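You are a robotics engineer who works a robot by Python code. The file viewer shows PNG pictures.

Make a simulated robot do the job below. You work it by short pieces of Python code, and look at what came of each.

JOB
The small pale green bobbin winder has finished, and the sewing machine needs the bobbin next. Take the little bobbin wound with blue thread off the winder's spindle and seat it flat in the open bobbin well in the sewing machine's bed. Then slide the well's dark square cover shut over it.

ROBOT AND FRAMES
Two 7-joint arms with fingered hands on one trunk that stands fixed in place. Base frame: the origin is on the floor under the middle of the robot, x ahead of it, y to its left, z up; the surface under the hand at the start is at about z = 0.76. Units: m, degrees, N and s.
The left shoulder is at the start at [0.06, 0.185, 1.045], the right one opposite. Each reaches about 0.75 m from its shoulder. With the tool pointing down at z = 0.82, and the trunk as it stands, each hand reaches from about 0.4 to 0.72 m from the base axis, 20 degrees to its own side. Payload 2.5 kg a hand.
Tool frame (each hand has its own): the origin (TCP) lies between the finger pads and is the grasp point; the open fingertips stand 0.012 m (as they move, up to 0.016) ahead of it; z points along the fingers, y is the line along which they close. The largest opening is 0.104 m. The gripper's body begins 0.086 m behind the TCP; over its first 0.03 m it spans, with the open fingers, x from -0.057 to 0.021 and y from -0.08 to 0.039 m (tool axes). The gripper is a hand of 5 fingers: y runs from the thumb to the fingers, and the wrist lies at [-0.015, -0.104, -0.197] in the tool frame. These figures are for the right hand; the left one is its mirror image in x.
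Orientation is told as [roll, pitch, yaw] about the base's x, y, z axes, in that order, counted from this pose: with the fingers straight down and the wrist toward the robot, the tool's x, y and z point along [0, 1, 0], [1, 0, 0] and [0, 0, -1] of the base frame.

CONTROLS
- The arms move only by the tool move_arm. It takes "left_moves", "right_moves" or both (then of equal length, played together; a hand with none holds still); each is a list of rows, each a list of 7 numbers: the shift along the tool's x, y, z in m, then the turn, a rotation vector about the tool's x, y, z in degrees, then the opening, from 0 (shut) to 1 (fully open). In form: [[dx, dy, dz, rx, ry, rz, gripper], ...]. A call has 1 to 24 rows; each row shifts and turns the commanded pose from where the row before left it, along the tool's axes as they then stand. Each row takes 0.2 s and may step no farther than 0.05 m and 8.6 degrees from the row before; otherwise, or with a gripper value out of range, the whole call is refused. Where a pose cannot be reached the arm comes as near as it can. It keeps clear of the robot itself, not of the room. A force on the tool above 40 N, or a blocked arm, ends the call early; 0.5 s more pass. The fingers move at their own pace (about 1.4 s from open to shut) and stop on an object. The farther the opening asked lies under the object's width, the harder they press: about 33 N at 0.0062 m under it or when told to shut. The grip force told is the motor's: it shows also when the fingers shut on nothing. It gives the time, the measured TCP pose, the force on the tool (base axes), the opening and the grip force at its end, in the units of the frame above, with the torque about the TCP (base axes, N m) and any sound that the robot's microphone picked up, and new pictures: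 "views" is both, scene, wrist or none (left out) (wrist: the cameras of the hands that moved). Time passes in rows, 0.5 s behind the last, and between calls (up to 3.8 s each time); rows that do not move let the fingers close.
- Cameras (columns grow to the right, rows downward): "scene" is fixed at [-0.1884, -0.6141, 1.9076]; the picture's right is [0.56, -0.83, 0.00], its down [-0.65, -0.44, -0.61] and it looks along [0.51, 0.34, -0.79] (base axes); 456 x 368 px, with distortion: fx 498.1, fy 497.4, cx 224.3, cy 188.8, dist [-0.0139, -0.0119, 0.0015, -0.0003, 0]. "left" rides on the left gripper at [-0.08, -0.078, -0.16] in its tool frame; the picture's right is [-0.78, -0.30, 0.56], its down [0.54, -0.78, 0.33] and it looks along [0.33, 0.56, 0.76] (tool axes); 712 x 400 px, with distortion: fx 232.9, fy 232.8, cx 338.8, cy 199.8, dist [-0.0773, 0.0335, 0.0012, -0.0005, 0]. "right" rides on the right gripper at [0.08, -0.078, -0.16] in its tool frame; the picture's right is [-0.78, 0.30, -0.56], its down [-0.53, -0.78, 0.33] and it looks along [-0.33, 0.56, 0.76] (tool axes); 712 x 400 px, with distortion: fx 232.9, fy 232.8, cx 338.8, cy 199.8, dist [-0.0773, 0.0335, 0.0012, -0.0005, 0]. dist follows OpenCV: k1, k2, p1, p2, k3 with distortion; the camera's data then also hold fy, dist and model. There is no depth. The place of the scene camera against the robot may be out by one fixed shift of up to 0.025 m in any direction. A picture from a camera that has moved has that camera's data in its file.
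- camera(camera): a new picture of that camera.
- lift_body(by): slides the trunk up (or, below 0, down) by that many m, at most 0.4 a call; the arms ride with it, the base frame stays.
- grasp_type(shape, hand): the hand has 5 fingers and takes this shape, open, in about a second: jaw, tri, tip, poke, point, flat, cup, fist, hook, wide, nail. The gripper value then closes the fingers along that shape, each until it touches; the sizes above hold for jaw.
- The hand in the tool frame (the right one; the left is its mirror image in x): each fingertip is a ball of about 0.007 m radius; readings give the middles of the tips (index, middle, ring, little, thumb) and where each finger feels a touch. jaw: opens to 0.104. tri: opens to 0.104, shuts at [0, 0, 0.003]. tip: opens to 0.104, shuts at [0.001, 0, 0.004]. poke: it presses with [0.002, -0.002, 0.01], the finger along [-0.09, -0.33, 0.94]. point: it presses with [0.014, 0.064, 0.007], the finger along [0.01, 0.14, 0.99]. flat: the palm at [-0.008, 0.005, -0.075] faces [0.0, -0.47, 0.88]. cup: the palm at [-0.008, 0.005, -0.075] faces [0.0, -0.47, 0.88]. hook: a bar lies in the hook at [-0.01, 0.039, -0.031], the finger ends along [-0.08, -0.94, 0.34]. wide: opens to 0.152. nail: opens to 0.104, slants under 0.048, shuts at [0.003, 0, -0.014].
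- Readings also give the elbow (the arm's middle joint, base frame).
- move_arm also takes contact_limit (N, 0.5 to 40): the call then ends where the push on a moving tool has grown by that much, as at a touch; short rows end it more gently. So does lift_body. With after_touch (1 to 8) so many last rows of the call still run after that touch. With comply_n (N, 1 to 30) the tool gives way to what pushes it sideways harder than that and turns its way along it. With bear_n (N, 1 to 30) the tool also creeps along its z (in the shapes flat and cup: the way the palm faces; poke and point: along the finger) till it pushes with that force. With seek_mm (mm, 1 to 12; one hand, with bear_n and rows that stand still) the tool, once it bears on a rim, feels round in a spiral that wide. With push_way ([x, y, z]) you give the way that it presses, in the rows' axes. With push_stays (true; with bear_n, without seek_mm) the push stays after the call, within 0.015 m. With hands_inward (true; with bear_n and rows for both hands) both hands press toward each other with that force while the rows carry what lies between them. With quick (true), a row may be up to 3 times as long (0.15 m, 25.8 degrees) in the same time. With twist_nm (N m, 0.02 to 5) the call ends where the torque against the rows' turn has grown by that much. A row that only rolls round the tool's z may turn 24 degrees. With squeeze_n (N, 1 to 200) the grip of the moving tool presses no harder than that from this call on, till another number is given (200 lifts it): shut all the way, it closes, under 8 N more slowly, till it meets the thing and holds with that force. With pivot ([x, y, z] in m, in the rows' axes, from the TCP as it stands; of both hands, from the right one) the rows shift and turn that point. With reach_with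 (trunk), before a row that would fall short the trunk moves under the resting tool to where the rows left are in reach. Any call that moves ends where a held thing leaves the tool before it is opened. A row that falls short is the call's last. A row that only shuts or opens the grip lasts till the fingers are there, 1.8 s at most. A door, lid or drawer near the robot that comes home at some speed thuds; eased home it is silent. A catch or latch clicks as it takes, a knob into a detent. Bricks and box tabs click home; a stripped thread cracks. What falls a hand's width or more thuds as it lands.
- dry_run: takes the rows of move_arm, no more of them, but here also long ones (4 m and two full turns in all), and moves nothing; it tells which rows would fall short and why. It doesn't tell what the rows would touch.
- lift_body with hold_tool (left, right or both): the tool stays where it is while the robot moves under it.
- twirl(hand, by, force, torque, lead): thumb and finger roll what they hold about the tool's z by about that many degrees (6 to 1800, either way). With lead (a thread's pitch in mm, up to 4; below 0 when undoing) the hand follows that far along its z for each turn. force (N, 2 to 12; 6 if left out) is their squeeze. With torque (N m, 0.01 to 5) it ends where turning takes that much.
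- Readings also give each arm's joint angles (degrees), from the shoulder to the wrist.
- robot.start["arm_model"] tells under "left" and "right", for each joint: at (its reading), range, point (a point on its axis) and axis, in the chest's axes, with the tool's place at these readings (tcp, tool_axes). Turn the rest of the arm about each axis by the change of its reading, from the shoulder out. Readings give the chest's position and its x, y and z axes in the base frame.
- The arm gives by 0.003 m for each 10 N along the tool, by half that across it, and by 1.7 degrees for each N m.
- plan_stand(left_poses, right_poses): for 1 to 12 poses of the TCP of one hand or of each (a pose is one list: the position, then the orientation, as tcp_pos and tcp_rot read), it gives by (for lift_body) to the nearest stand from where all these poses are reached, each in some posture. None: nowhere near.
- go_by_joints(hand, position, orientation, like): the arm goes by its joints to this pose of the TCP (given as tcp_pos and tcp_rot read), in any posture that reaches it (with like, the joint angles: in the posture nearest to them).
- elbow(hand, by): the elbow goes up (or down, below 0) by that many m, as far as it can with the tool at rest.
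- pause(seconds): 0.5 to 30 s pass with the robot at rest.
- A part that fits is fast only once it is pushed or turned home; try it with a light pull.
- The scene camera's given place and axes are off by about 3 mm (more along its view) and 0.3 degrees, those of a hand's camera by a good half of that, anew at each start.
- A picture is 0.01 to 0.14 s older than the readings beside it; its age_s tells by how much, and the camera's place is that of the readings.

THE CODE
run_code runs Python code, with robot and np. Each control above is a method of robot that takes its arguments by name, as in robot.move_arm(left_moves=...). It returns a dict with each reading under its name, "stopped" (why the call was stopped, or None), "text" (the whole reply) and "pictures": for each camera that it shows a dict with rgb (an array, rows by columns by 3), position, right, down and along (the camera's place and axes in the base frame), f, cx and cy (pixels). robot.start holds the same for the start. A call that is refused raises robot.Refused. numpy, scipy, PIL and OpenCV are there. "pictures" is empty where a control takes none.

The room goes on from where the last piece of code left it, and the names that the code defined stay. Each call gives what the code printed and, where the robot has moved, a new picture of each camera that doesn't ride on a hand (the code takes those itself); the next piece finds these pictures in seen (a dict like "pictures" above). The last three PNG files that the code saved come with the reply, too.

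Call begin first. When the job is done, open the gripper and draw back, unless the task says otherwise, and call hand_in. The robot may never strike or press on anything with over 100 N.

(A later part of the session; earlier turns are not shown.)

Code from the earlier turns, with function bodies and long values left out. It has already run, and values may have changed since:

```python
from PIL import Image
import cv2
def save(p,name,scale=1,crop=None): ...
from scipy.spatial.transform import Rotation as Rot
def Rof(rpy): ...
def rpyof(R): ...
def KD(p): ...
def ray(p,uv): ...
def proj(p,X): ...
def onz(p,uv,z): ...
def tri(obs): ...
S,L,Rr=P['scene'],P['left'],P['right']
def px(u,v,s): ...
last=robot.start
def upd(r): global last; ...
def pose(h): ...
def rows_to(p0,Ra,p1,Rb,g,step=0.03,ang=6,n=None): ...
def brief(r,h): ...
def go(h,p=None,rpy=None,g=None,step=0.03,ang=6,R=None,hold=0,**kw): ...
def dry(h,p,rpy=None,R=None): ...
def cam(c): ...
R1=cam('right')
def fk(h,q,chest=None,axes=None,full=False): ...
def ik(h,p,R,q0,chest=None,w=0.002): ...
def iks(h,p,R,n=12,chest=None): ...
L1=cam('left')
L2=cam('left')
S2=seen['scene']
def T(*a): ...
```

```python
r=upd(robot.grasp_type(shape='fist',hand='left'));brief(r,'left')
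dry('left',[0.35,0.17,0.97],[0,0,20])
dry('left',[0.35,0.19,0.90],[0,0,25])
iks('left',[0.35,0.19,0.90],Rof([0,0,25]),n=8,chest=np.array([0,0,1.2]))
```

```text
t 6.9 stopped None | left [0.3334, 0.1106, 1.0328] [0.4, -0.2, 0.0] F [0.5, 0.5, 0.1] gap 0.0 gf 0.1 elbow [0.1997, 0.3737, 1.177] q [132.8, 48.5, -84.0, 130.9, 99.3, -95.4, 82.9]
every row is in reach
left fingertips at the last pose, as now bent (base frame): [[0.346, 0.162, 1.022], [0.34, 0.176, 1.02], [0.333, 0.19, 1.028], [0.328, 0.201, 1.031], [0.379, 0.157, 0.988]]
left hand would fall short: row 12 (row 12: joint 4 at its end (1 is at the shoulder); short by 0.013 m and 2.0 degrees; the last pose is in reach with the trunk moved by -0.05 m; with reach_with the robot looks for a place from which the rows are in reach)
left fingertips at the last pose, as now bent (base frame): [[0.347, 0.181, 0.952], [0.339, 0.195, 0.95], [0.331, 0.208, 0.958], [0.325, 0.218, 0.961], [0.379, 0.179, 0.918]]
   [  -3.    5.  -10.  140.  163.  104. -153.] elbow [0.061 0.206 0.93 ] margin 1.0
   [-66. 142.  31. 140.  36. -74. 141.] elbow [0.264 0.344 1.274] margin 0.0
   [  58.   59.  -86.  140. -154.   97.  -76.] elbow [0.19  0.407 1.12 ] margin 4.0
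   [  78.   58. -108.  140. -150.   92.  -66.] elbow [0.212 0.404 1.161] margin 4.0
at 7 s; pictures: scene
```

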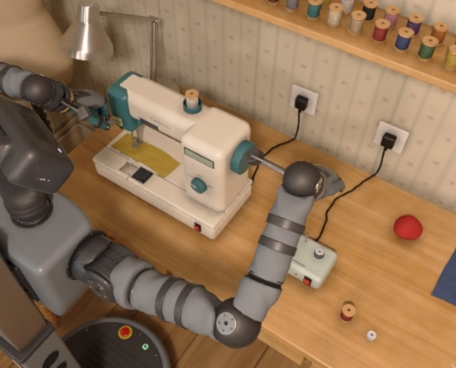

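```python
go('left',[0.35,0.17,0.97],[0,0,20],g=0,contact_limit=8)
L3=cam('left');save(L3,'l1.png',2)
go('left',[0.36,0.19,0.915],[0,0,25],g=0,contact_limit=8)
L4=cam('left');save(L4,'l2.png',2)
def zoom(p,X,name,half=40,s=12):
    u,v=proj(p,np.array(X,float))[0]
    u0,v0=int(round(u))-half,int(round(v))-half
    save(p,name,s,(u0,v0,u0+2*half,v0+2*half))
    print(name,'origin',u0,v0,'scale',s)
    return lambda a,b:(u0+(a+0.5)/s-0.5,v0+(b+0.5)/s-0.5)
z4=zoom(L4,[0.397,0.085,0.835],'l3.png',60,8)
```

```text
t 11.1 stopped None | left [0.3505, 0.1698, 0.9669] [0.0, 0.3, 20.0] F [0.3, 0.1, -0.9] gap 0.0 gf 0.1 elbow [0.1938, 0.4011, 1.1458] q [127.6, 56.6, -95.0, 138.7, 87.1, -98.6, 98.3]
t 13.8 stopped None | left [0.3585, 0.1911, 0.9162] [-0.1, -0.2, 25.0] F [-0.5, -0.4, 0.2] gap 0.0 gf 0.0 elbow [0.1936, 0.4084, 1.1162] q [119.7, 60.1, -101.3, 142.4, 74.4, -97.2, 104.0]
l3.png origin 429 152 scale 8
at 14 s; pictures: scene, l1.png, l2.png, l3.png
```

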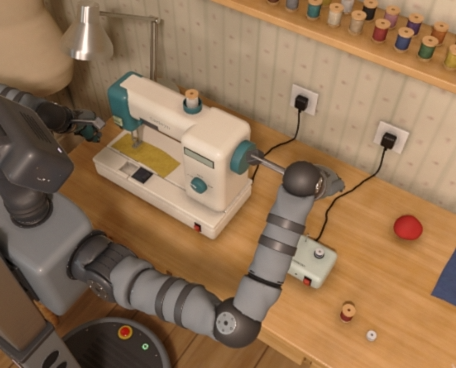

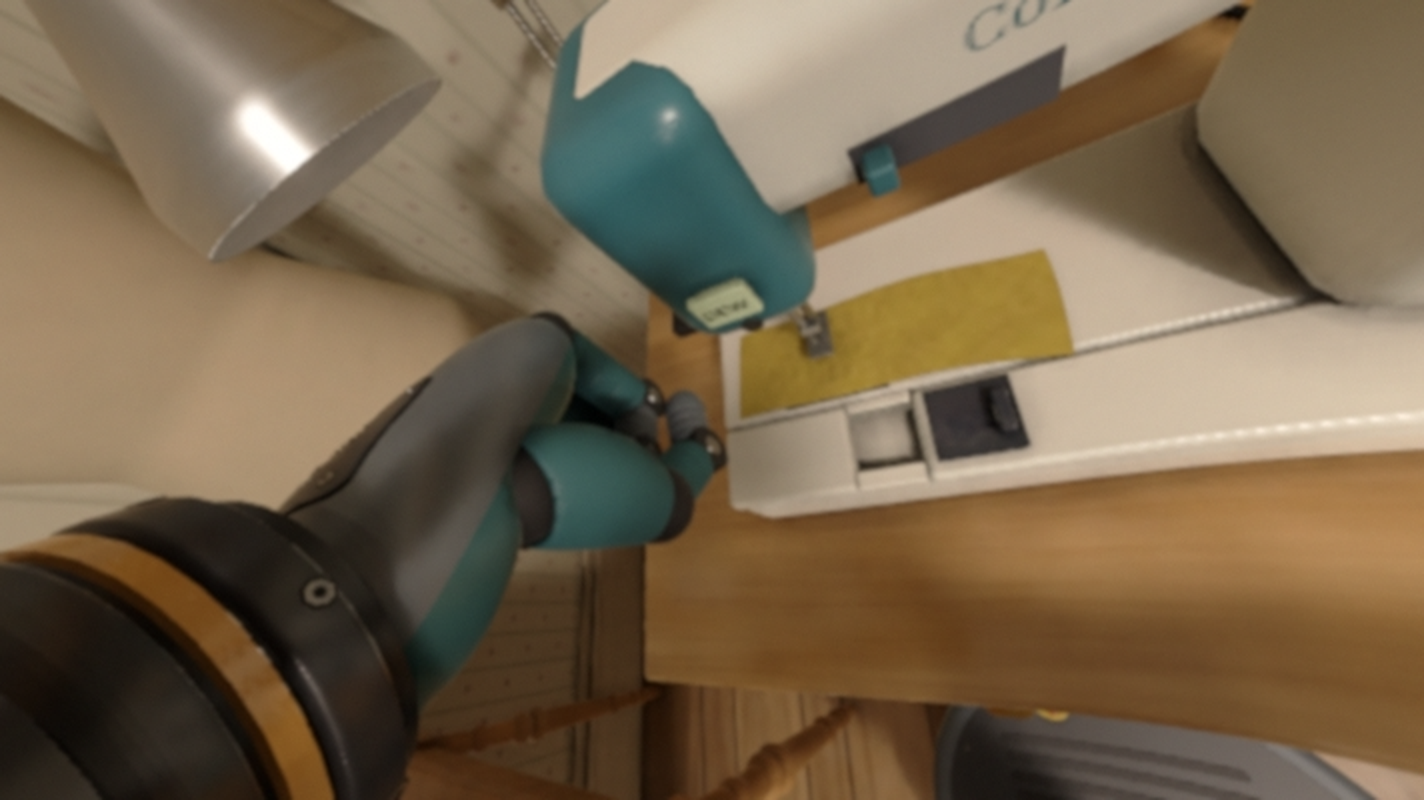

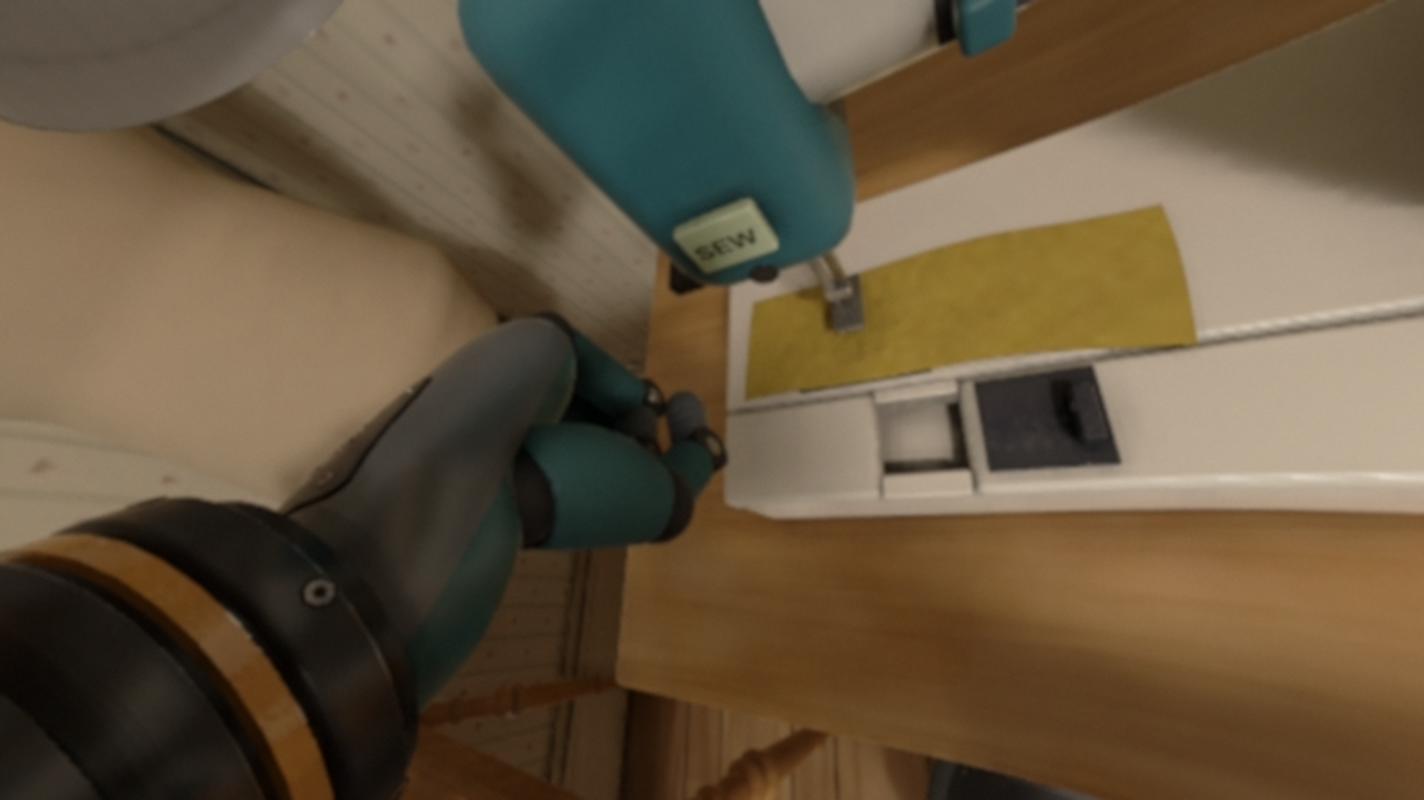

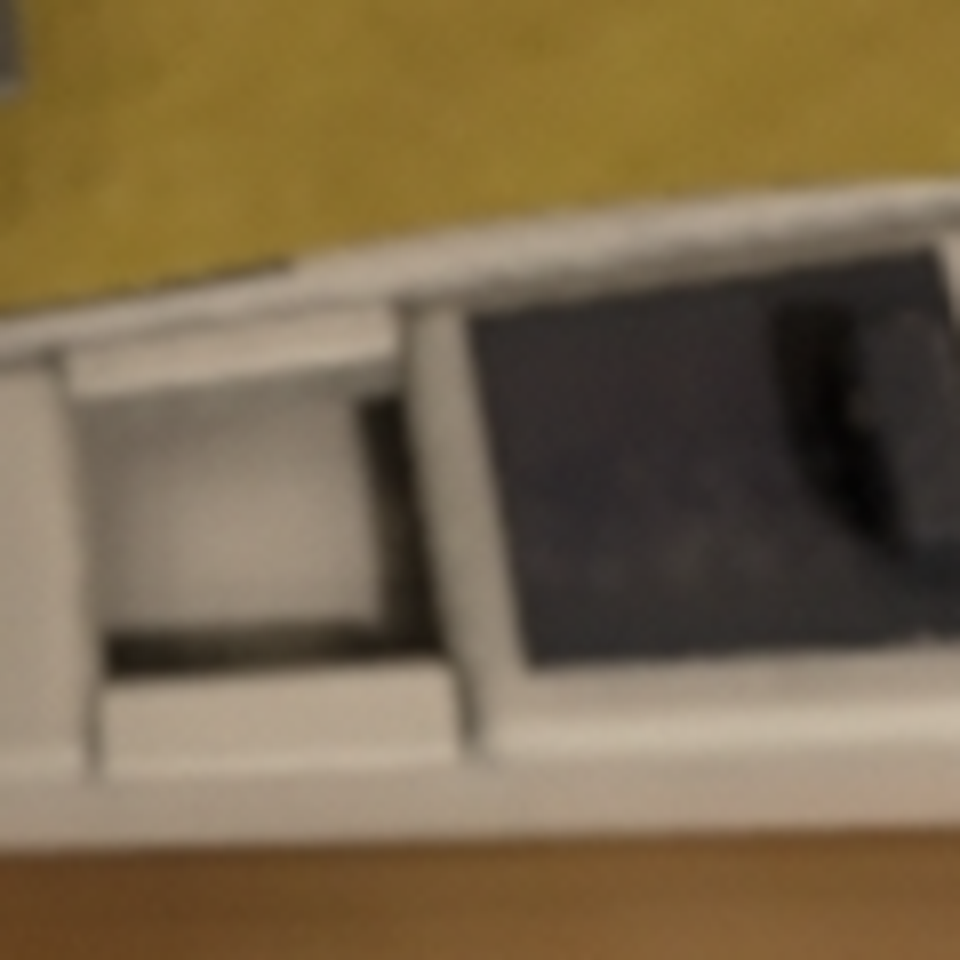

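```python
from PIL import ImageDraw
def ortho(p,xr,yr,z,res=0.00015,grid=0.01):
    xs=np.arange(xr[1],xr[0],-res);ys=np.arange(yr[1],yr[0],-res)
    XX,YY=np.meshgrid(xs,ys,indexing='ij')
    uv=proj(p,np.stack([XX.ravel(),YY.ravel(),np.full(XX.size,z)],1)).reshape(*XX.shape,2).astype(np.float32)
    im=Image.fromarray(cv2.remap(np.asarray(p['rgb']).astype(np.uint8),uv[...,0],uv[...,1],cv2.INTER_CUBIC))
    d=ImageDraw.Draw(im)
    for x in np.arange(np.ceil(xr[0]/grid)*grid,xr[1],grid):
        r=(xr[1]-x)/res; d.text((0,r-5),'%.2f'%x,fill=(255,0,0))
        for y in np.arange(np.ceil(yr[0]/grid)*grid,yr[1],grid):
            c=(yr[1]-y)/res; d.line([c-2,r,c+2,r],fill=(255,0,0));d.line([c,r-2,c,r+2],fill=(255,0,0))
    for y in np.arange(np.ceil(yr[0]/grid)*grid,yr[1],grid):
        d.text(((yr[1]-y)/res-10,0),'%.2f'%y,fill=(255,0,0))
    return im
def tile(ims,name,cols=2):
    w=max(i.width for i in ims);h=max(i.height for i in ims)
    o=Image.new('RGB',(w*cols,h*((len(ims)+cols-1)//cols)))
    for k,i in enumerate(ims): o.paste(i,(k%cols*w,k//cols*h))
    o.save(name)
tile([ortho(p,(0.36,0.435),(0.025,0.135),0.835) for p in (L4,L3,L2,L,Rr,S2)],'o.png')
```

```text
at 14 s; pictures: o.png
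```

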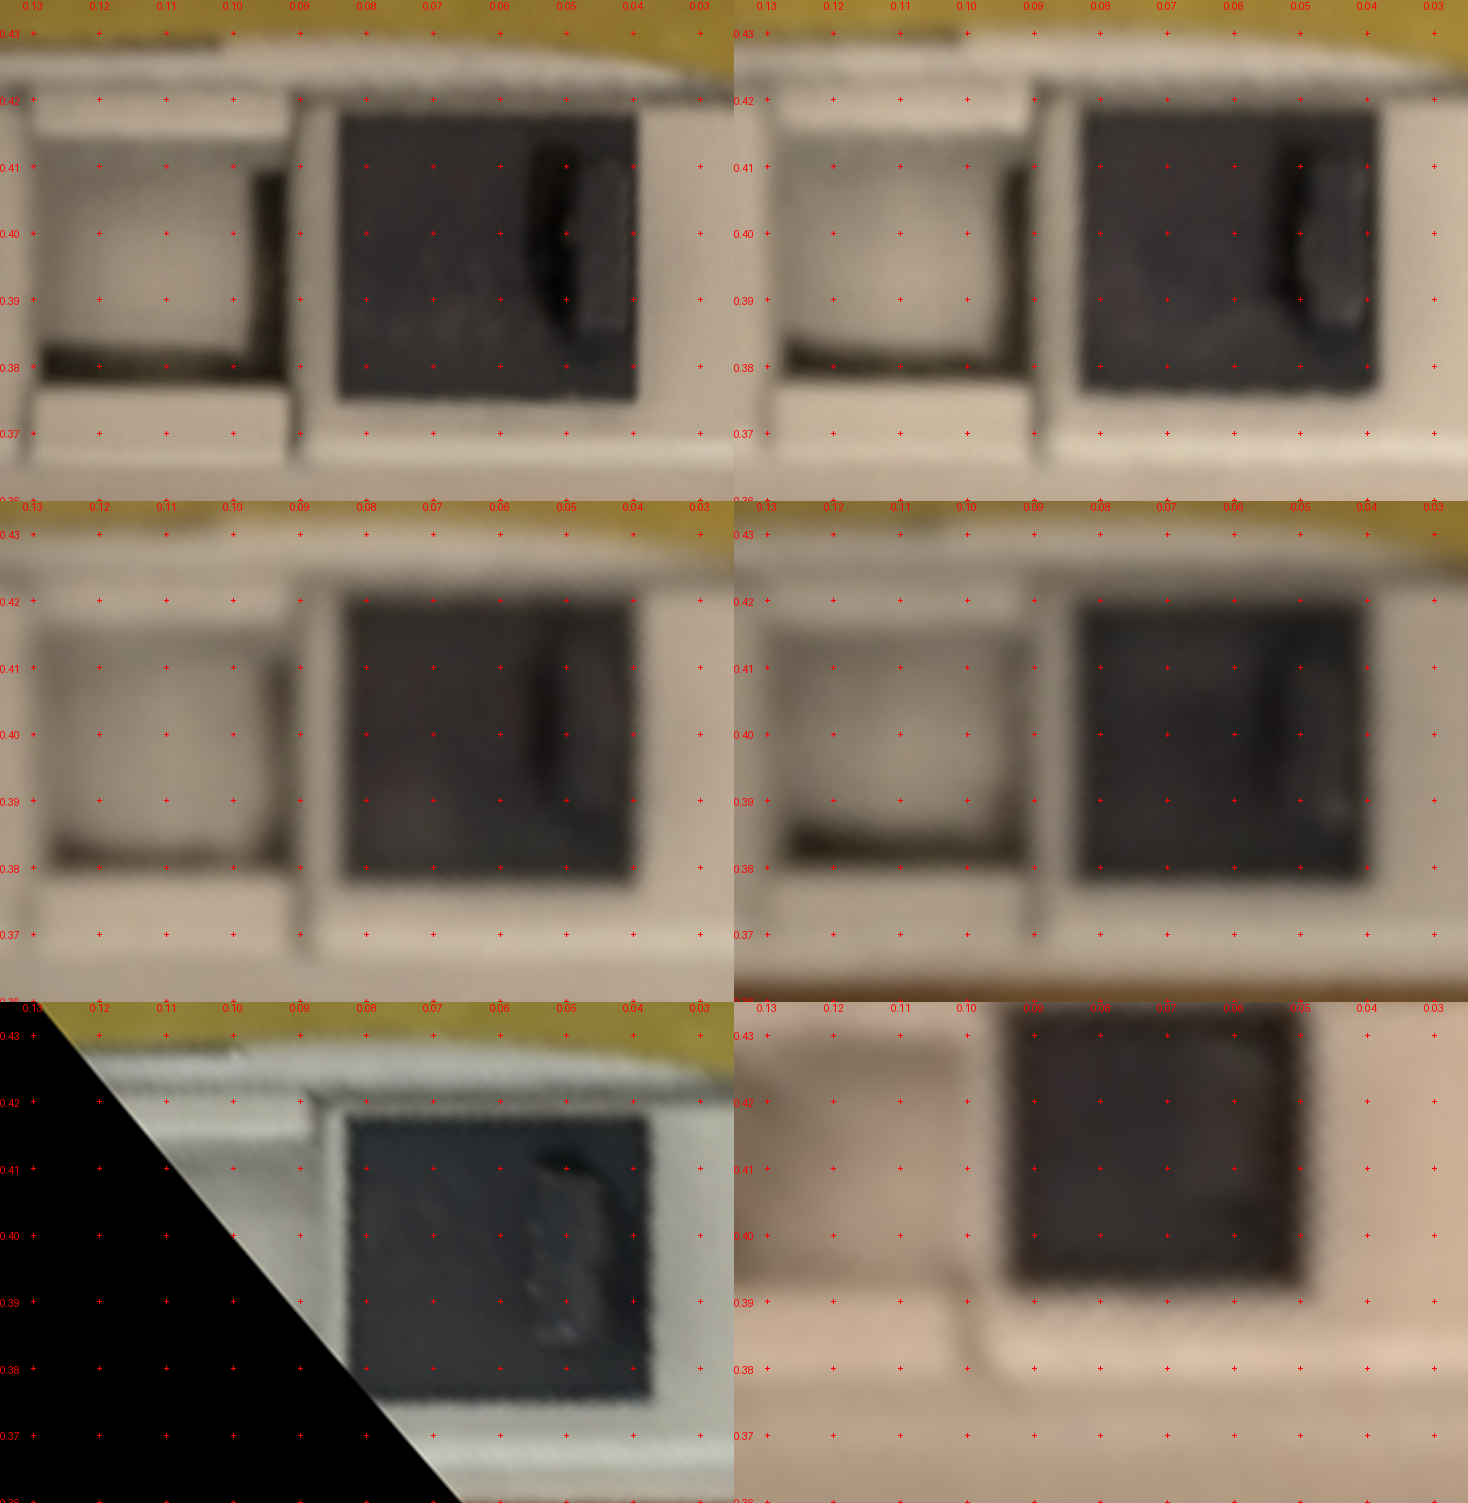

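```python
print('shelf end',T((L,225,309),(L1,252,236),(L2,102,141)),T((L,192,296),(L1,224,221),(L2,46,118)))
print('socket',T((Rr,684,180),(R1,541,52)))
print('SEW',T((L3,725,305),(L4,726,237),(L2,649,405)))
print('SEW corners',T((L3,742,279),(L4,751,198)),T((L3,763,308),(L4,779,246)),T((L3,686,302),(L4,674,233)))
print('dark button',T((L3,753,324),(L4,764,273)))
print('arm/head corner',T((L3,778,213),(L4,814,102),(L2,665,336)))
print('slider',T((L3,882,178),(L4,988,25),(L2,716,303)))
def Rt(yaw,tilt):  # tilt about the closing axis; hand body leans to tool +x
    return Rof([0,0,yaw])@Rot.from_euler('y',-tilt,degrees=True).as_matrix()
print(Rt(90,25))
for yaw,tilt in((45,25),(60,25),(90,25)):
    print('well',yaw,tilt);iks('right',[0.3965,0.11,0.845],Rt(yaw,tilt),n=10)
for yaw,tilt in((0,25),(-30,25),(30,25)):
    print('winder',yaw,tilt);iks('right',[0.46,-0.46,0.83],Rt(yaw,tilt),n=10)
```

```text
shelf end (array([0.6827, 0.3463, 1.2332]), [0.0004, 0.0019, 0.0018]) (array([0.6898, 0.3525, 1.2518]), [0.0005, 0.0004, 0.0001])
socket (array([ 0.8307, -0.1856,  0.8992]), [0.0012, 0.0012])
SEW (array([0.4279, 0.1462, 0.97  ]), [0.001, 0.0007, 0.0017])
SEW corners (array([0.4328, 0.1332, 0.9763]), [0.0001, 0.0001]) (array([0.4313, 0.1338, 0.9534]), [0.0001, 0.0001]) (array([0.4349, 0.1638, 0.9734]), [0.0003, 0.0003])
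dark button (array([0.438 , 0.1478, 0.934 ]), [0.0004, 0.0004])
arm/head corner (array([0.4539, 0.1117, 0.9833]), [0.0009, 0.0019, 0.0027])
slider (array([0.4395, 0.0706, 0.9927]), [0.0013, 0.0026, 0.0039])
[[-0.9063  0.      0.4226]
 [ 0.      1.     -0.    ]
 [-0.4226  0.     -0.9063]]
well 45 25
   [ 109.   -4. -108.  107.   57.  -73.   68.] elbow [ 0.316 -0.148  1.126] margin 19.0
   [ 107.   -3. -107.  107. -124.   75. -113.] elbow [ 0.318 -0.15   1.119] margin 20.0
   [  40.  -15.  -56.  107.   -5. -109.    4.] elbow [ 0.234 -0.099  0.858] margin 6.0
well 60 25
   [ 118.   -1. -116.  112.   56.  -53.   64.] elbow [ 0.303 -0.163  1.163] margin 22.0
   [ 105.    4. -106.  112. -128.   64. -126.] elbow [ 0.323 -0.185  1.112] margin 27.0
   [ 68.   4. -75. 112.  33. -92.  25.] elbow [ 0.313 -0.186  0.948] margin 23.0
well 90 25
   [ 125.    4. -129.  112.   54.  -18.   43.] elbow [ 0.289 -0.191  1.19 ] margin 18.0
   [  54.    8.  -57.  112. -135.   83.  161.] elbow [ 0.285 -0.208  0.896] margin 11.0
   [ 109.   14. -113.  112. -118.   34. -160.] elbow [ 0.314 -0.231  1.127] margin 12.0
   [ 72.  16. -75. 112.  54. -68.  -6.] elbow [ 0.313 -0.242  0.967] margin 32.0
winder 0 25
   [ 127.    5.  138.  102.  -55.  -28. -146.] elbow [ 0.283 -0.223  1.195] margin 9.0
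   [ 101.  -12.  109.  102.  -52.  -55. -117.] elbow [ 0.324 -0.148  1.091] margin 11.0
   [  20.   43.   12.  102. -155.   88.  165.] elbow [ 0.145 -0.374  0.871] margin 7.0
   [ -29.  115.    5.  102. -124.   38. -138.] elbow [ 0.134 -0.43   1.136] margin 32.0
   [  46.   82.  -48.  102. -131.   62. -161.] elbow [ 0.107 -0.451  1.019] margin 11.0
   [  76.   84.  -81.  102. -129.   59. -158.] elbow [ 0.108 -0.452  1.037] margin 14.0
   [ 17.  58.   2. 102.  36. -80.  -2.] elbow [ 0.121 -0.415  0.916] margin 35.0
winder -30 25
   [119.  -7. 135.  96. -96.  -9. -68.] elbow [ 0.302 -0.167  1.165] margin 12.0
   [ 42.   4.  32.  96. -35. -89. -26.] elbow [ 0.253 -0.214  0.858] margin 26.0
   [  69.   70.  -70.   96. -140.   86. -133.] elbow [ 0.164 -0.434  1.013] margin 24.0
   [  83.   71.  -87.   96. -137.   83. -130.] elbow [ 0.165 -0.435  1.033] margin 27.0
   [ -45.  128.   16.   96. -116.   57. -110.] elbow [ 0.194 -0.395  1.153] margin 19.0
winder 30 25
   [ 26.  90. -33.  95. -96.  40. 149.] elbow [ 0.081 -0.456  1.043] margin 23.0
   [ 131.   20.  137.   95.  -81.  -45. -158.] elbow [ 0.259 -0.289  1.197] margin 10.0
   [ 101.    1.  108.   95.  -56.  -79. -143.] elbow [ 0.326 -0.209  1.094] margin 24.0
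   [-10.  94.  -0.  95. -92.  36. 150.] elbow [ 0.083 -0.455  1.062] margin 22.0
   [   7.   64.   13.   95. -115.   67.  141.] elbow [ 0.093 -0.43   0.933] margin 31.0
   [ -28.  131.  -21.   95. -135.  -10. -134.] elbow [ 0.157 -0.393  1.19 ] margin 16.0
   [ -1.  80.   4.  95.  77. -50. -33.] elbow [ 0.079 -0.452  1.001] margin 49.0
at 14 s; pictures: none, as the robot has not moved
```

```python
dry('right',[0.38,-0.52,1.08],[0,0,-35])
go('right',[0.38,-0.52,1.08],[0,0,-35])
R2=cam('right')
q0=np.array(last['right_joint angles'])
q1,e=ik('right',np.array([0.38,-0.52,1.08]),Rof([0,0,-35]),np.array([q0[0],q0[1],q0[2],q0[3],q0[4]+180,-q0[5],q0[6]+180]))
print(q1,e)
for s in np.linspace(0,1,11):
    p,R,pts=fk('right',q0+(q1-q0)*s,full=True);print(p,p+R@[0.08,-0.078,-0.16],pts[3])
```

```text
every row is in reach
right fingertips at the last pose, as now bent (base frame): [[0.43, -0.55, 1.078], [0.421, -0.564, 1.077], [0.411, -0.578, 1.081], [0.401, -0.589, 1.1], [0.33, -0.487, 1.079]]
t 15.5 stopped None | right [0.3792, -0.521, 1.0807] [0.3, -0.3, -35.1] F [-0.8, -0.1, 0.2] gap 0.1036 gf 0.1 elbow [0.076, -0.4428, 1.1225] q [-2.4, 104.2, 38.3, 79.1, -99.4, 93.9, -154.4]
[  4.4477 109.159   23.7644  78.5129  87.3802 -87.7607  26.4481] 0.0001879901136545688
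[ 0.3751 -0.5211  1.0841] [ 0.3554 -0.4105  1.2437] [ 0.0788 -0.4447  1.1236]
[ 0.4427 -0.448   1.1284] [ 0.36   -0.4069  1.3004] [ 0.0782 -0.4441  1.1257]
[ 0.4769 -0.389   1.2107] [ 0.3484 -0.4329  1.3509] [ 0.0776 -0.4436  1.1277]
[ 0.4808 -0.3736  1.3092] [ 0.3327 -0.4844  1.3713] [ 0.0769 -0.443   1.1297]
[ 0.4673 -0.4115  1.3909] [ 0.3244 -0.5381  1.3501] [ 0.0762 -0.4423  1.1317]
[ 0.4511 -0.4882  1.4265] [ 0.3274 -0.5659  1.2972] [ 0.0754 -0.4417  1.1337]
[ 0.4413 -0.5714  1.403 ] [ 0.3372 -0.5538  1.2389] [ 0.0746 -0.4411  1.1357]
[ 0.4375 -0.6271  1.3295] [ 0.3469 -0.5102  1.2022] [ 0.0737 -0.4404  1.1377]
[ 0.4318 -0.6346  1.2319] [ 0.3531 -0.4592  1.1982] [ 0.0727 -0.4398  1.1396]
[ 0.4147 -0.5932  1.1408] [ 0.3574 -0.4232  1.2177] [ 0.0717 -0.4391  1.1415]
[ 0.38 -0.52  1.08] [ 0.362  -0.4097  1.24  ] [ 0.0706 -0.4384  1.1434]
at 16 s; pictures: scene
```

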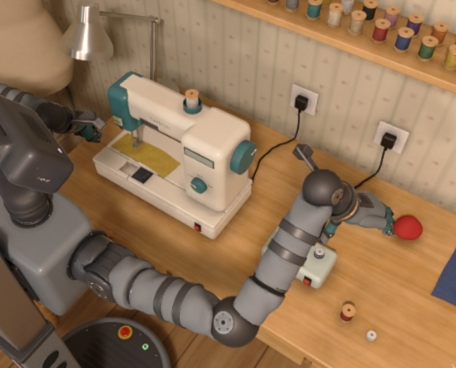

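```python
try:
    r=upd(robot.go_by_joints(hand='right',position=[0.38,-0.52,1.08],orientation=[0,0,-35],like=[float(x) for x in q1]));brief(r,'right');print(r['text'][-500:])
except robot.Refused as e: print('refused',e)
r=upd(robot.grasp_type(shape='tip',hand='right'));brief(r,'right');print(r['right_fingertips'])
R3=cam('right');save(R3,'r.png',2)
```

```text
t 24.0 stopped None | right [0.3796, -0.5201, 1.0803] [0.0, 0.0, -35.2] F [0.3, 0.3, -0.3] gap 0.1038 gf 0.1 elbow [0.0711, -0.4402, 1.1371] q [4.3, 108.1, 25.8, 79.0, 86.0, -89.3, 26.7]
0.03, -0.01, -0.01]
right_finger_gap: 0.1038
right_grip_force: 0.1
right_shape: jaw
right_fingertips: [[0.0055, 0.058, 0.003], [-0.0103, 0.0593, 0.0049], [-0.029, 0.0595, 0.0005], [-0.0431, 0.0571, -0.019], [-0.0004, -0.0595, 0.0024]]
right_joint angles: [4.3, 108.1, 25.8, 79.0, 86.0, -89.3, 26.7]
right_elbow: [0.0711, -0.4402, 1.1371]
trunk travel left (down, up): [-0.6, 0.25]
chest position: [0.0031, -0.0018, 1.0464]
chest axes: [[1.0, 0.0, -0.0025], [0.0, 1.0, 0.0011], [0.0025, -0.0011, 1.0]]
t 24.9 stopped None | right [0.3794, -0.5201, 1.0802] [0.0, 0.0, -35.2] F [-0.2, -0.2, 0.3] gap 0.1034 gf 0.0 elbow [0.0711, -0.4402, 1.1371] q [4.4, 108.1, 25.8, 79.1, 86.0, -89.4, 26.8]
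[[-0.0005, 0.0582, 0.0034], [-0.0094, -0.0033, -0.0453], [-0.025, -0.0069, -0.0526], [-0.0366, -0.0092, -0.0563], [-0.0004, -0.0595, 0.0024]]
at 25 s; pictures: scene, r.png
```

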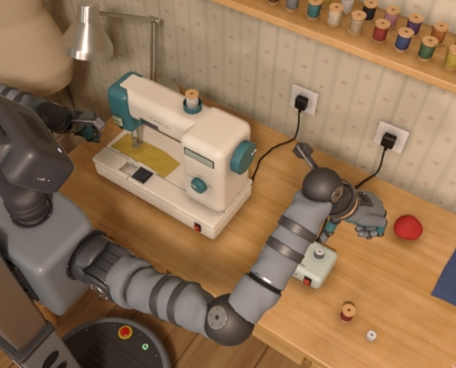

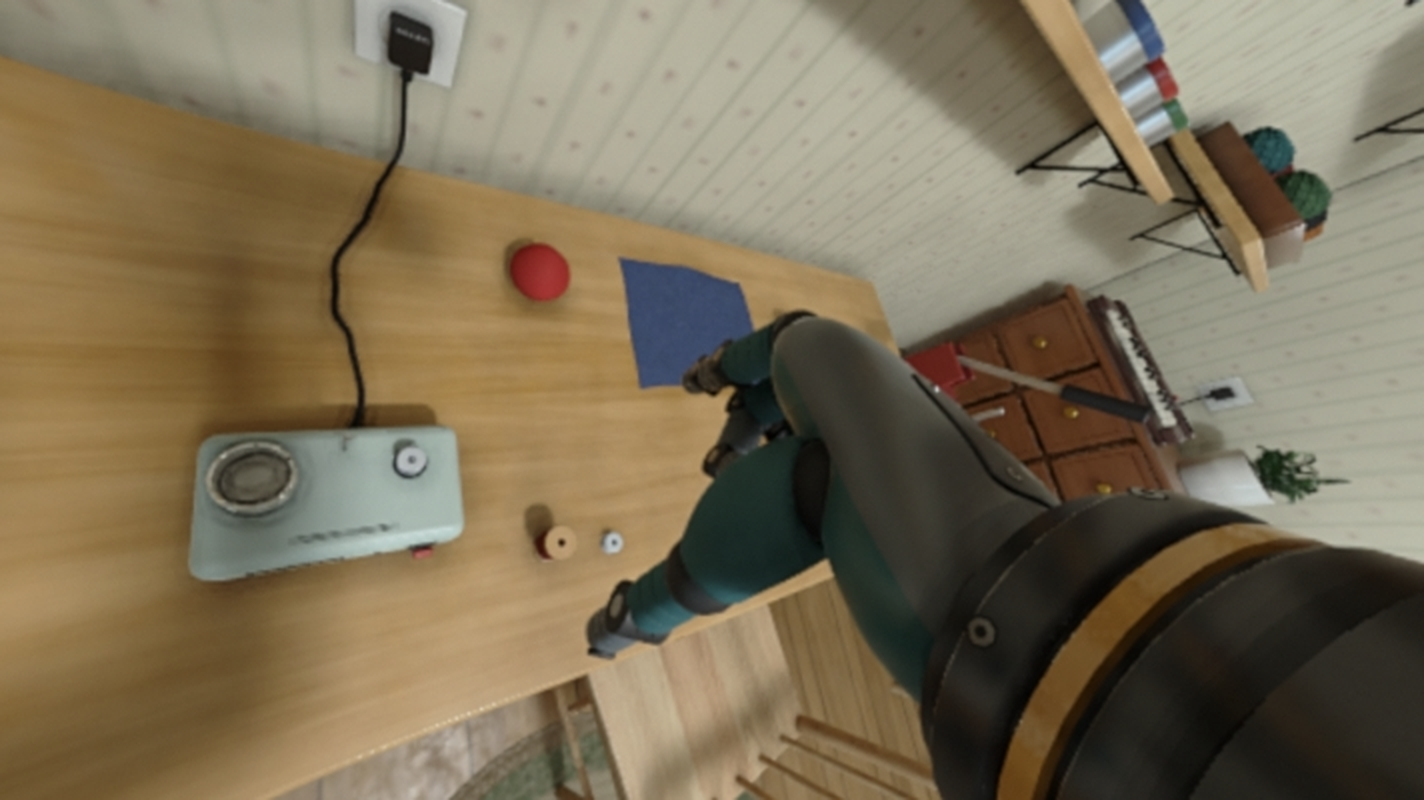

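```python
B,e=T((R1,576,498),(R3,411,460));print(B,e)
print(onz(S,px(958,755,3),B[2]))
go('right',[0.45,-0.49,0.94],R=Rt(-10,0),g=0.45)
R4=cam('right');save(R4,'r1.png',2);print(last['right_fingertips'])
go('right',[0.45,-0.49,0.89],R=Rt(0,25),g=0.45)
R5=cam('right');save(R5,'r2.png',2)
z5=zoom(R5,B,'r3.png',40,12)
```

```text
[ 0.4632 -0.4559  0.8088] [0.0006, 0.0006]
[ 0.4865 -0.448   0.8088]
t 26.6 stopped None | right [0.4496, -0.4917, 0.9385] [0.0, 0.0, -9.8] F [0.3, -0.3, 0.3] gap 0.0419 gf 0.1 elbow [0.0937, -0.4489, 1.0956] q [-14.7, 100.5, 22.2, 81.8, 95.2, -61.6, 6.3]
[[0.0009, 0.0271, 0.0036], [-0.0093, -0.0035, -0.0473], [-0.0247, -0.0067, -0.0564], [-0.0362, -0.0074, -0.0621], [-0.0004, -0.0276, 0.0035]]
t 28.7 stopped None | right [0.4511, -0.4883, 0.8916] [-25.0, 0.0, 0.1] F [-0.1, 0.3, 0.0] gap 0.045 gf 0.1 elbow [0.0885, -0.4508, 1.0824] q [-14.2, 98.4, 13.8, 100.2, 65.0, -57.1, 14.1]
r3.png origin 212 172 scale 12
at 29 s; pictures: scene, r1.png, r2.png, r3.png
```

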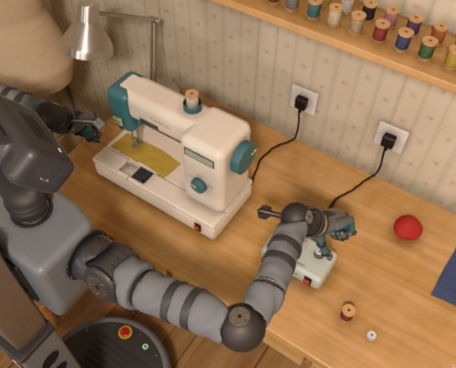

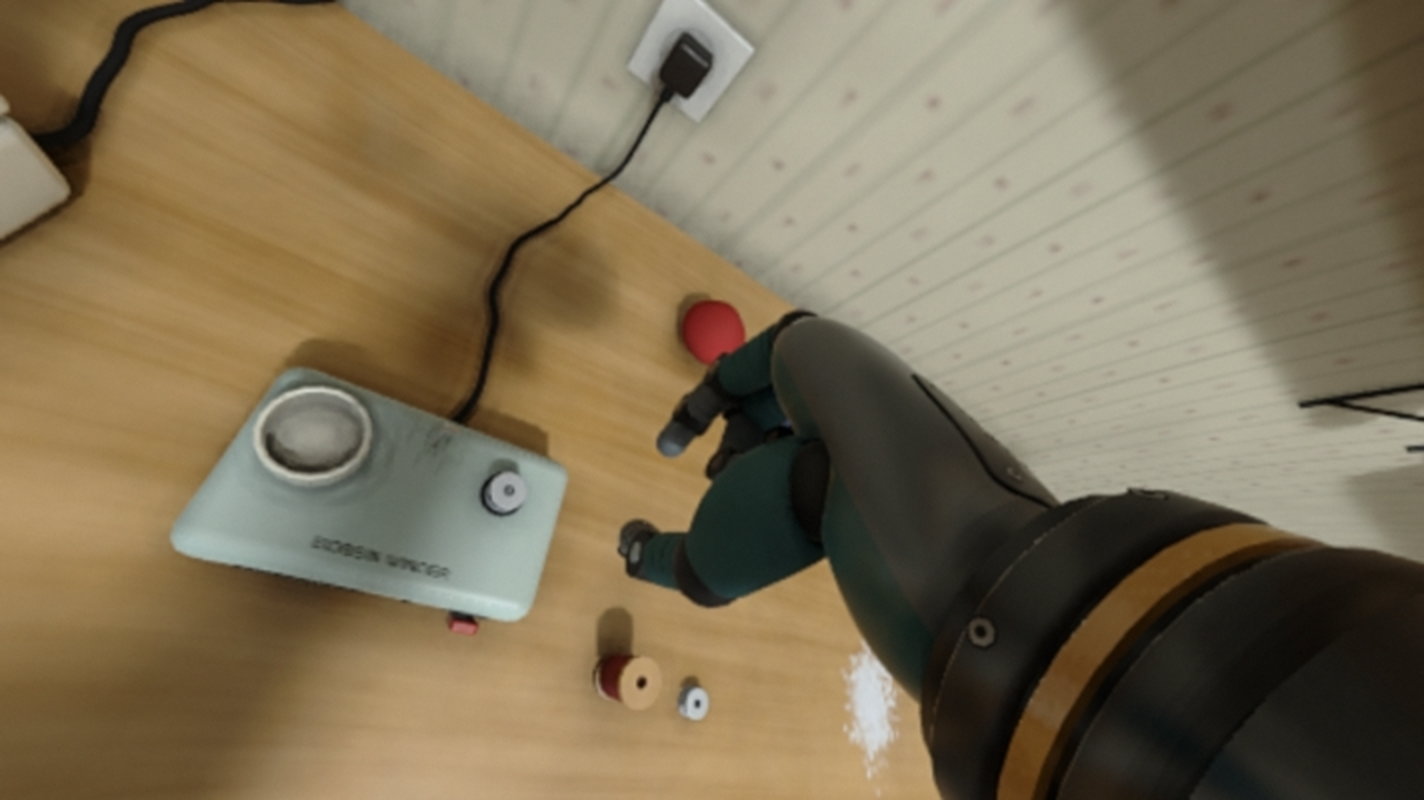

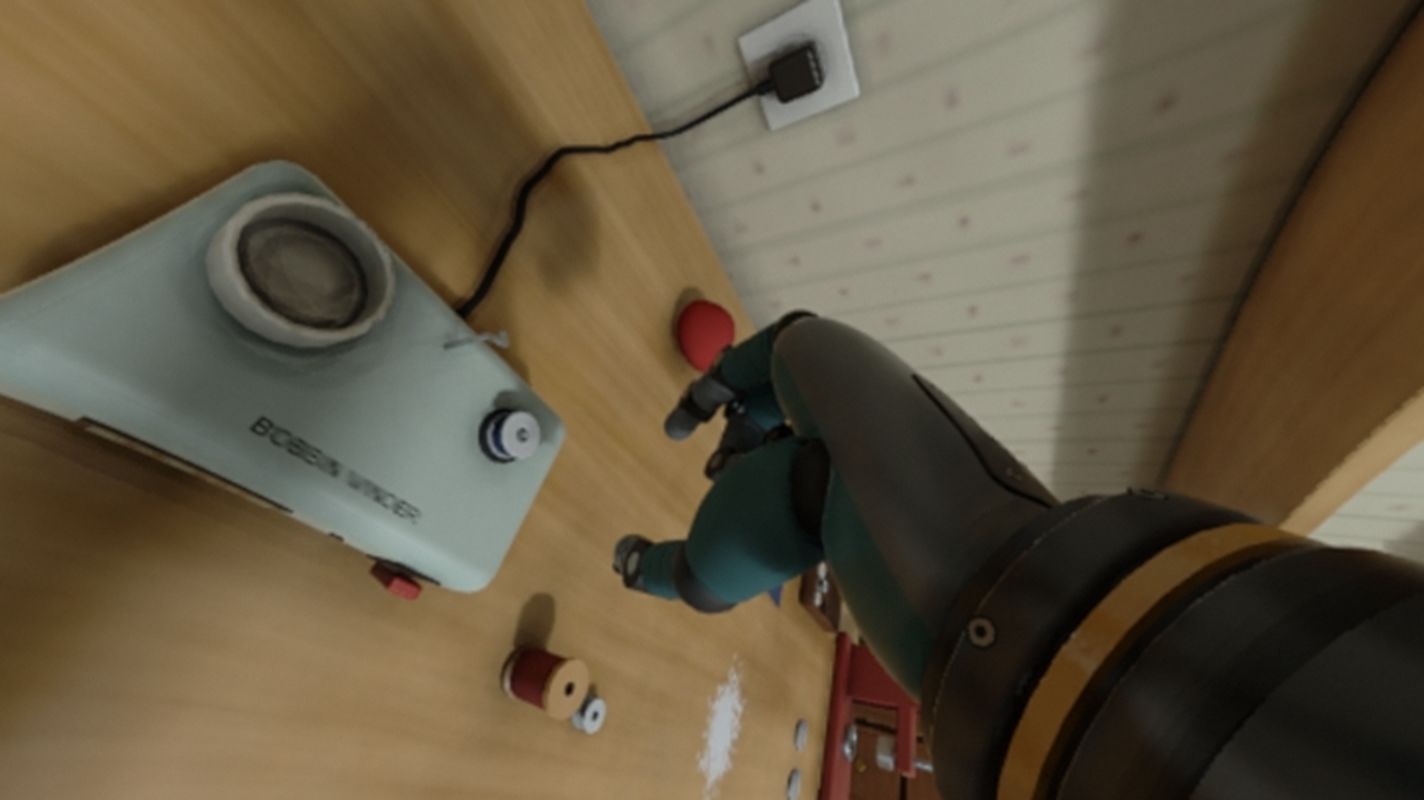

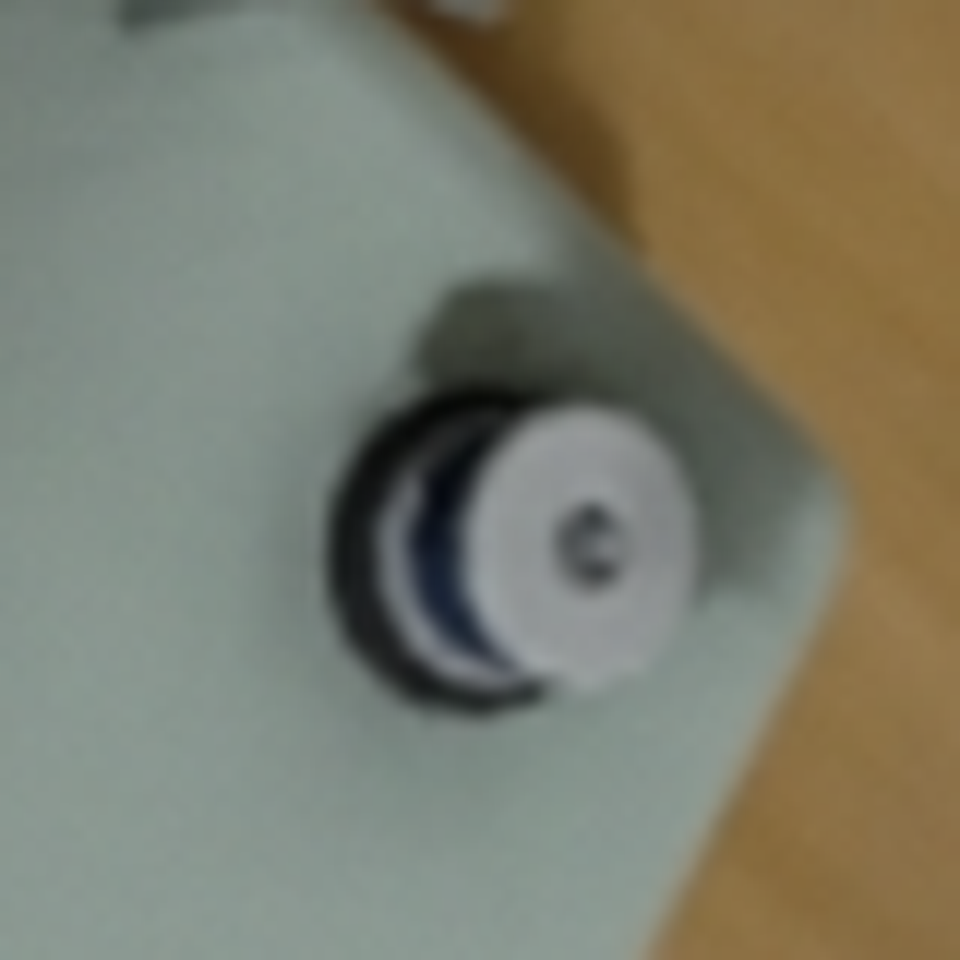

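```python
print(T((R1,576,498),(R3,411,460),(R4,508,491),(R5,521,435)))
go('right',[0.46,-0.47,0.86],R=Rt(-35,25),g=0.45,hold=3)
R6=cam('right');save(R6,'r1.png',2)
go('right',[0.47,-0.46,0.85],R=Rt(25,25),g=0.45,hold=3)
R7=cam('right');save(R7,'r2.png',2)
def crop(p,X,half=24,s=14,circles=(),pts=()):
    u,v=proj(p,np.array(X,float))[0]
    u0,v0=int(round(u))-half,int(round(v))-half
    im=Image.fromarray(np.asarray(p['rgb']).astype(np.uint8)).crop((u0,v0,u0+2*half,v0+2*half)).resize((2*half*s,2*half*s),Image.BICUBIC)
    d=ImageDraw.Draw(im)
    f=lambda uv:[((a-u0+0.5)*s-0.5,(b-v0+0.5)*s-0.5) for a,b in uv]
    for c,r,col in circles:
        a=np.linspace(0,2*np.pi,37)
        for x,y in f(proj(p,np.array(c)+r*np.stack([np.cos(a),np.sin(a),0*a],1))): d.ellipse([x-1,y-1,x+1,y+1],fill=col)
    for c,col in pts:
        x,y=f(proj(p,np.array(c,float)))[0]; d.line([x-5,y,x+5,y],fill=col);d.line([x,y-5,x,y+5],fill=col)
    d.text((2,2),'%d %d s%d'%(u0,v0,s),fill=(255,255,0))
    return im
B,_=T((R1,576,498),(R3,411,460),(R4,508,491),(R5,521,435))
tile([crop(p,B,circles=[(B,0.0103,'red'),(B-[0,0,0.0117],0.0103,'lime')],pts=[(B,'red')]) for p in (R4,R5,R6,R7)],'o.png')
```

```text
(array([ 0.4576, -0.4537,  0.8268]), [0.0027, 0.0019, 0.0009, 0.0021])
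t 30.7 stopped None | right [0.4605, -0.4706, 0.8598] [-25.1, 0.2, -34.9] F [0.0, -0.5, -0.3] gap 0.045 gf 0.0 elbow [0.1811, -0.4065, 1.1457] q [-43.6, 124.0, 22.9, 93.5, 66.6, -66.3, 64.6]
t 33.3 stopped None | right [0.4703, -0.4592, 0.8489] [-25.1, -0.3, 24.8] F [0.6, 0.2, 0.0] gap 0.045 gf 0.1 elbow [0.0904, -0.4548, 1.0731] q [-18.1, 97.1, 9.6, 96.3, 82.6, -38.0, -18.6]
at 33 s; pictures: scene, r1.png, r2.png, o.png
```

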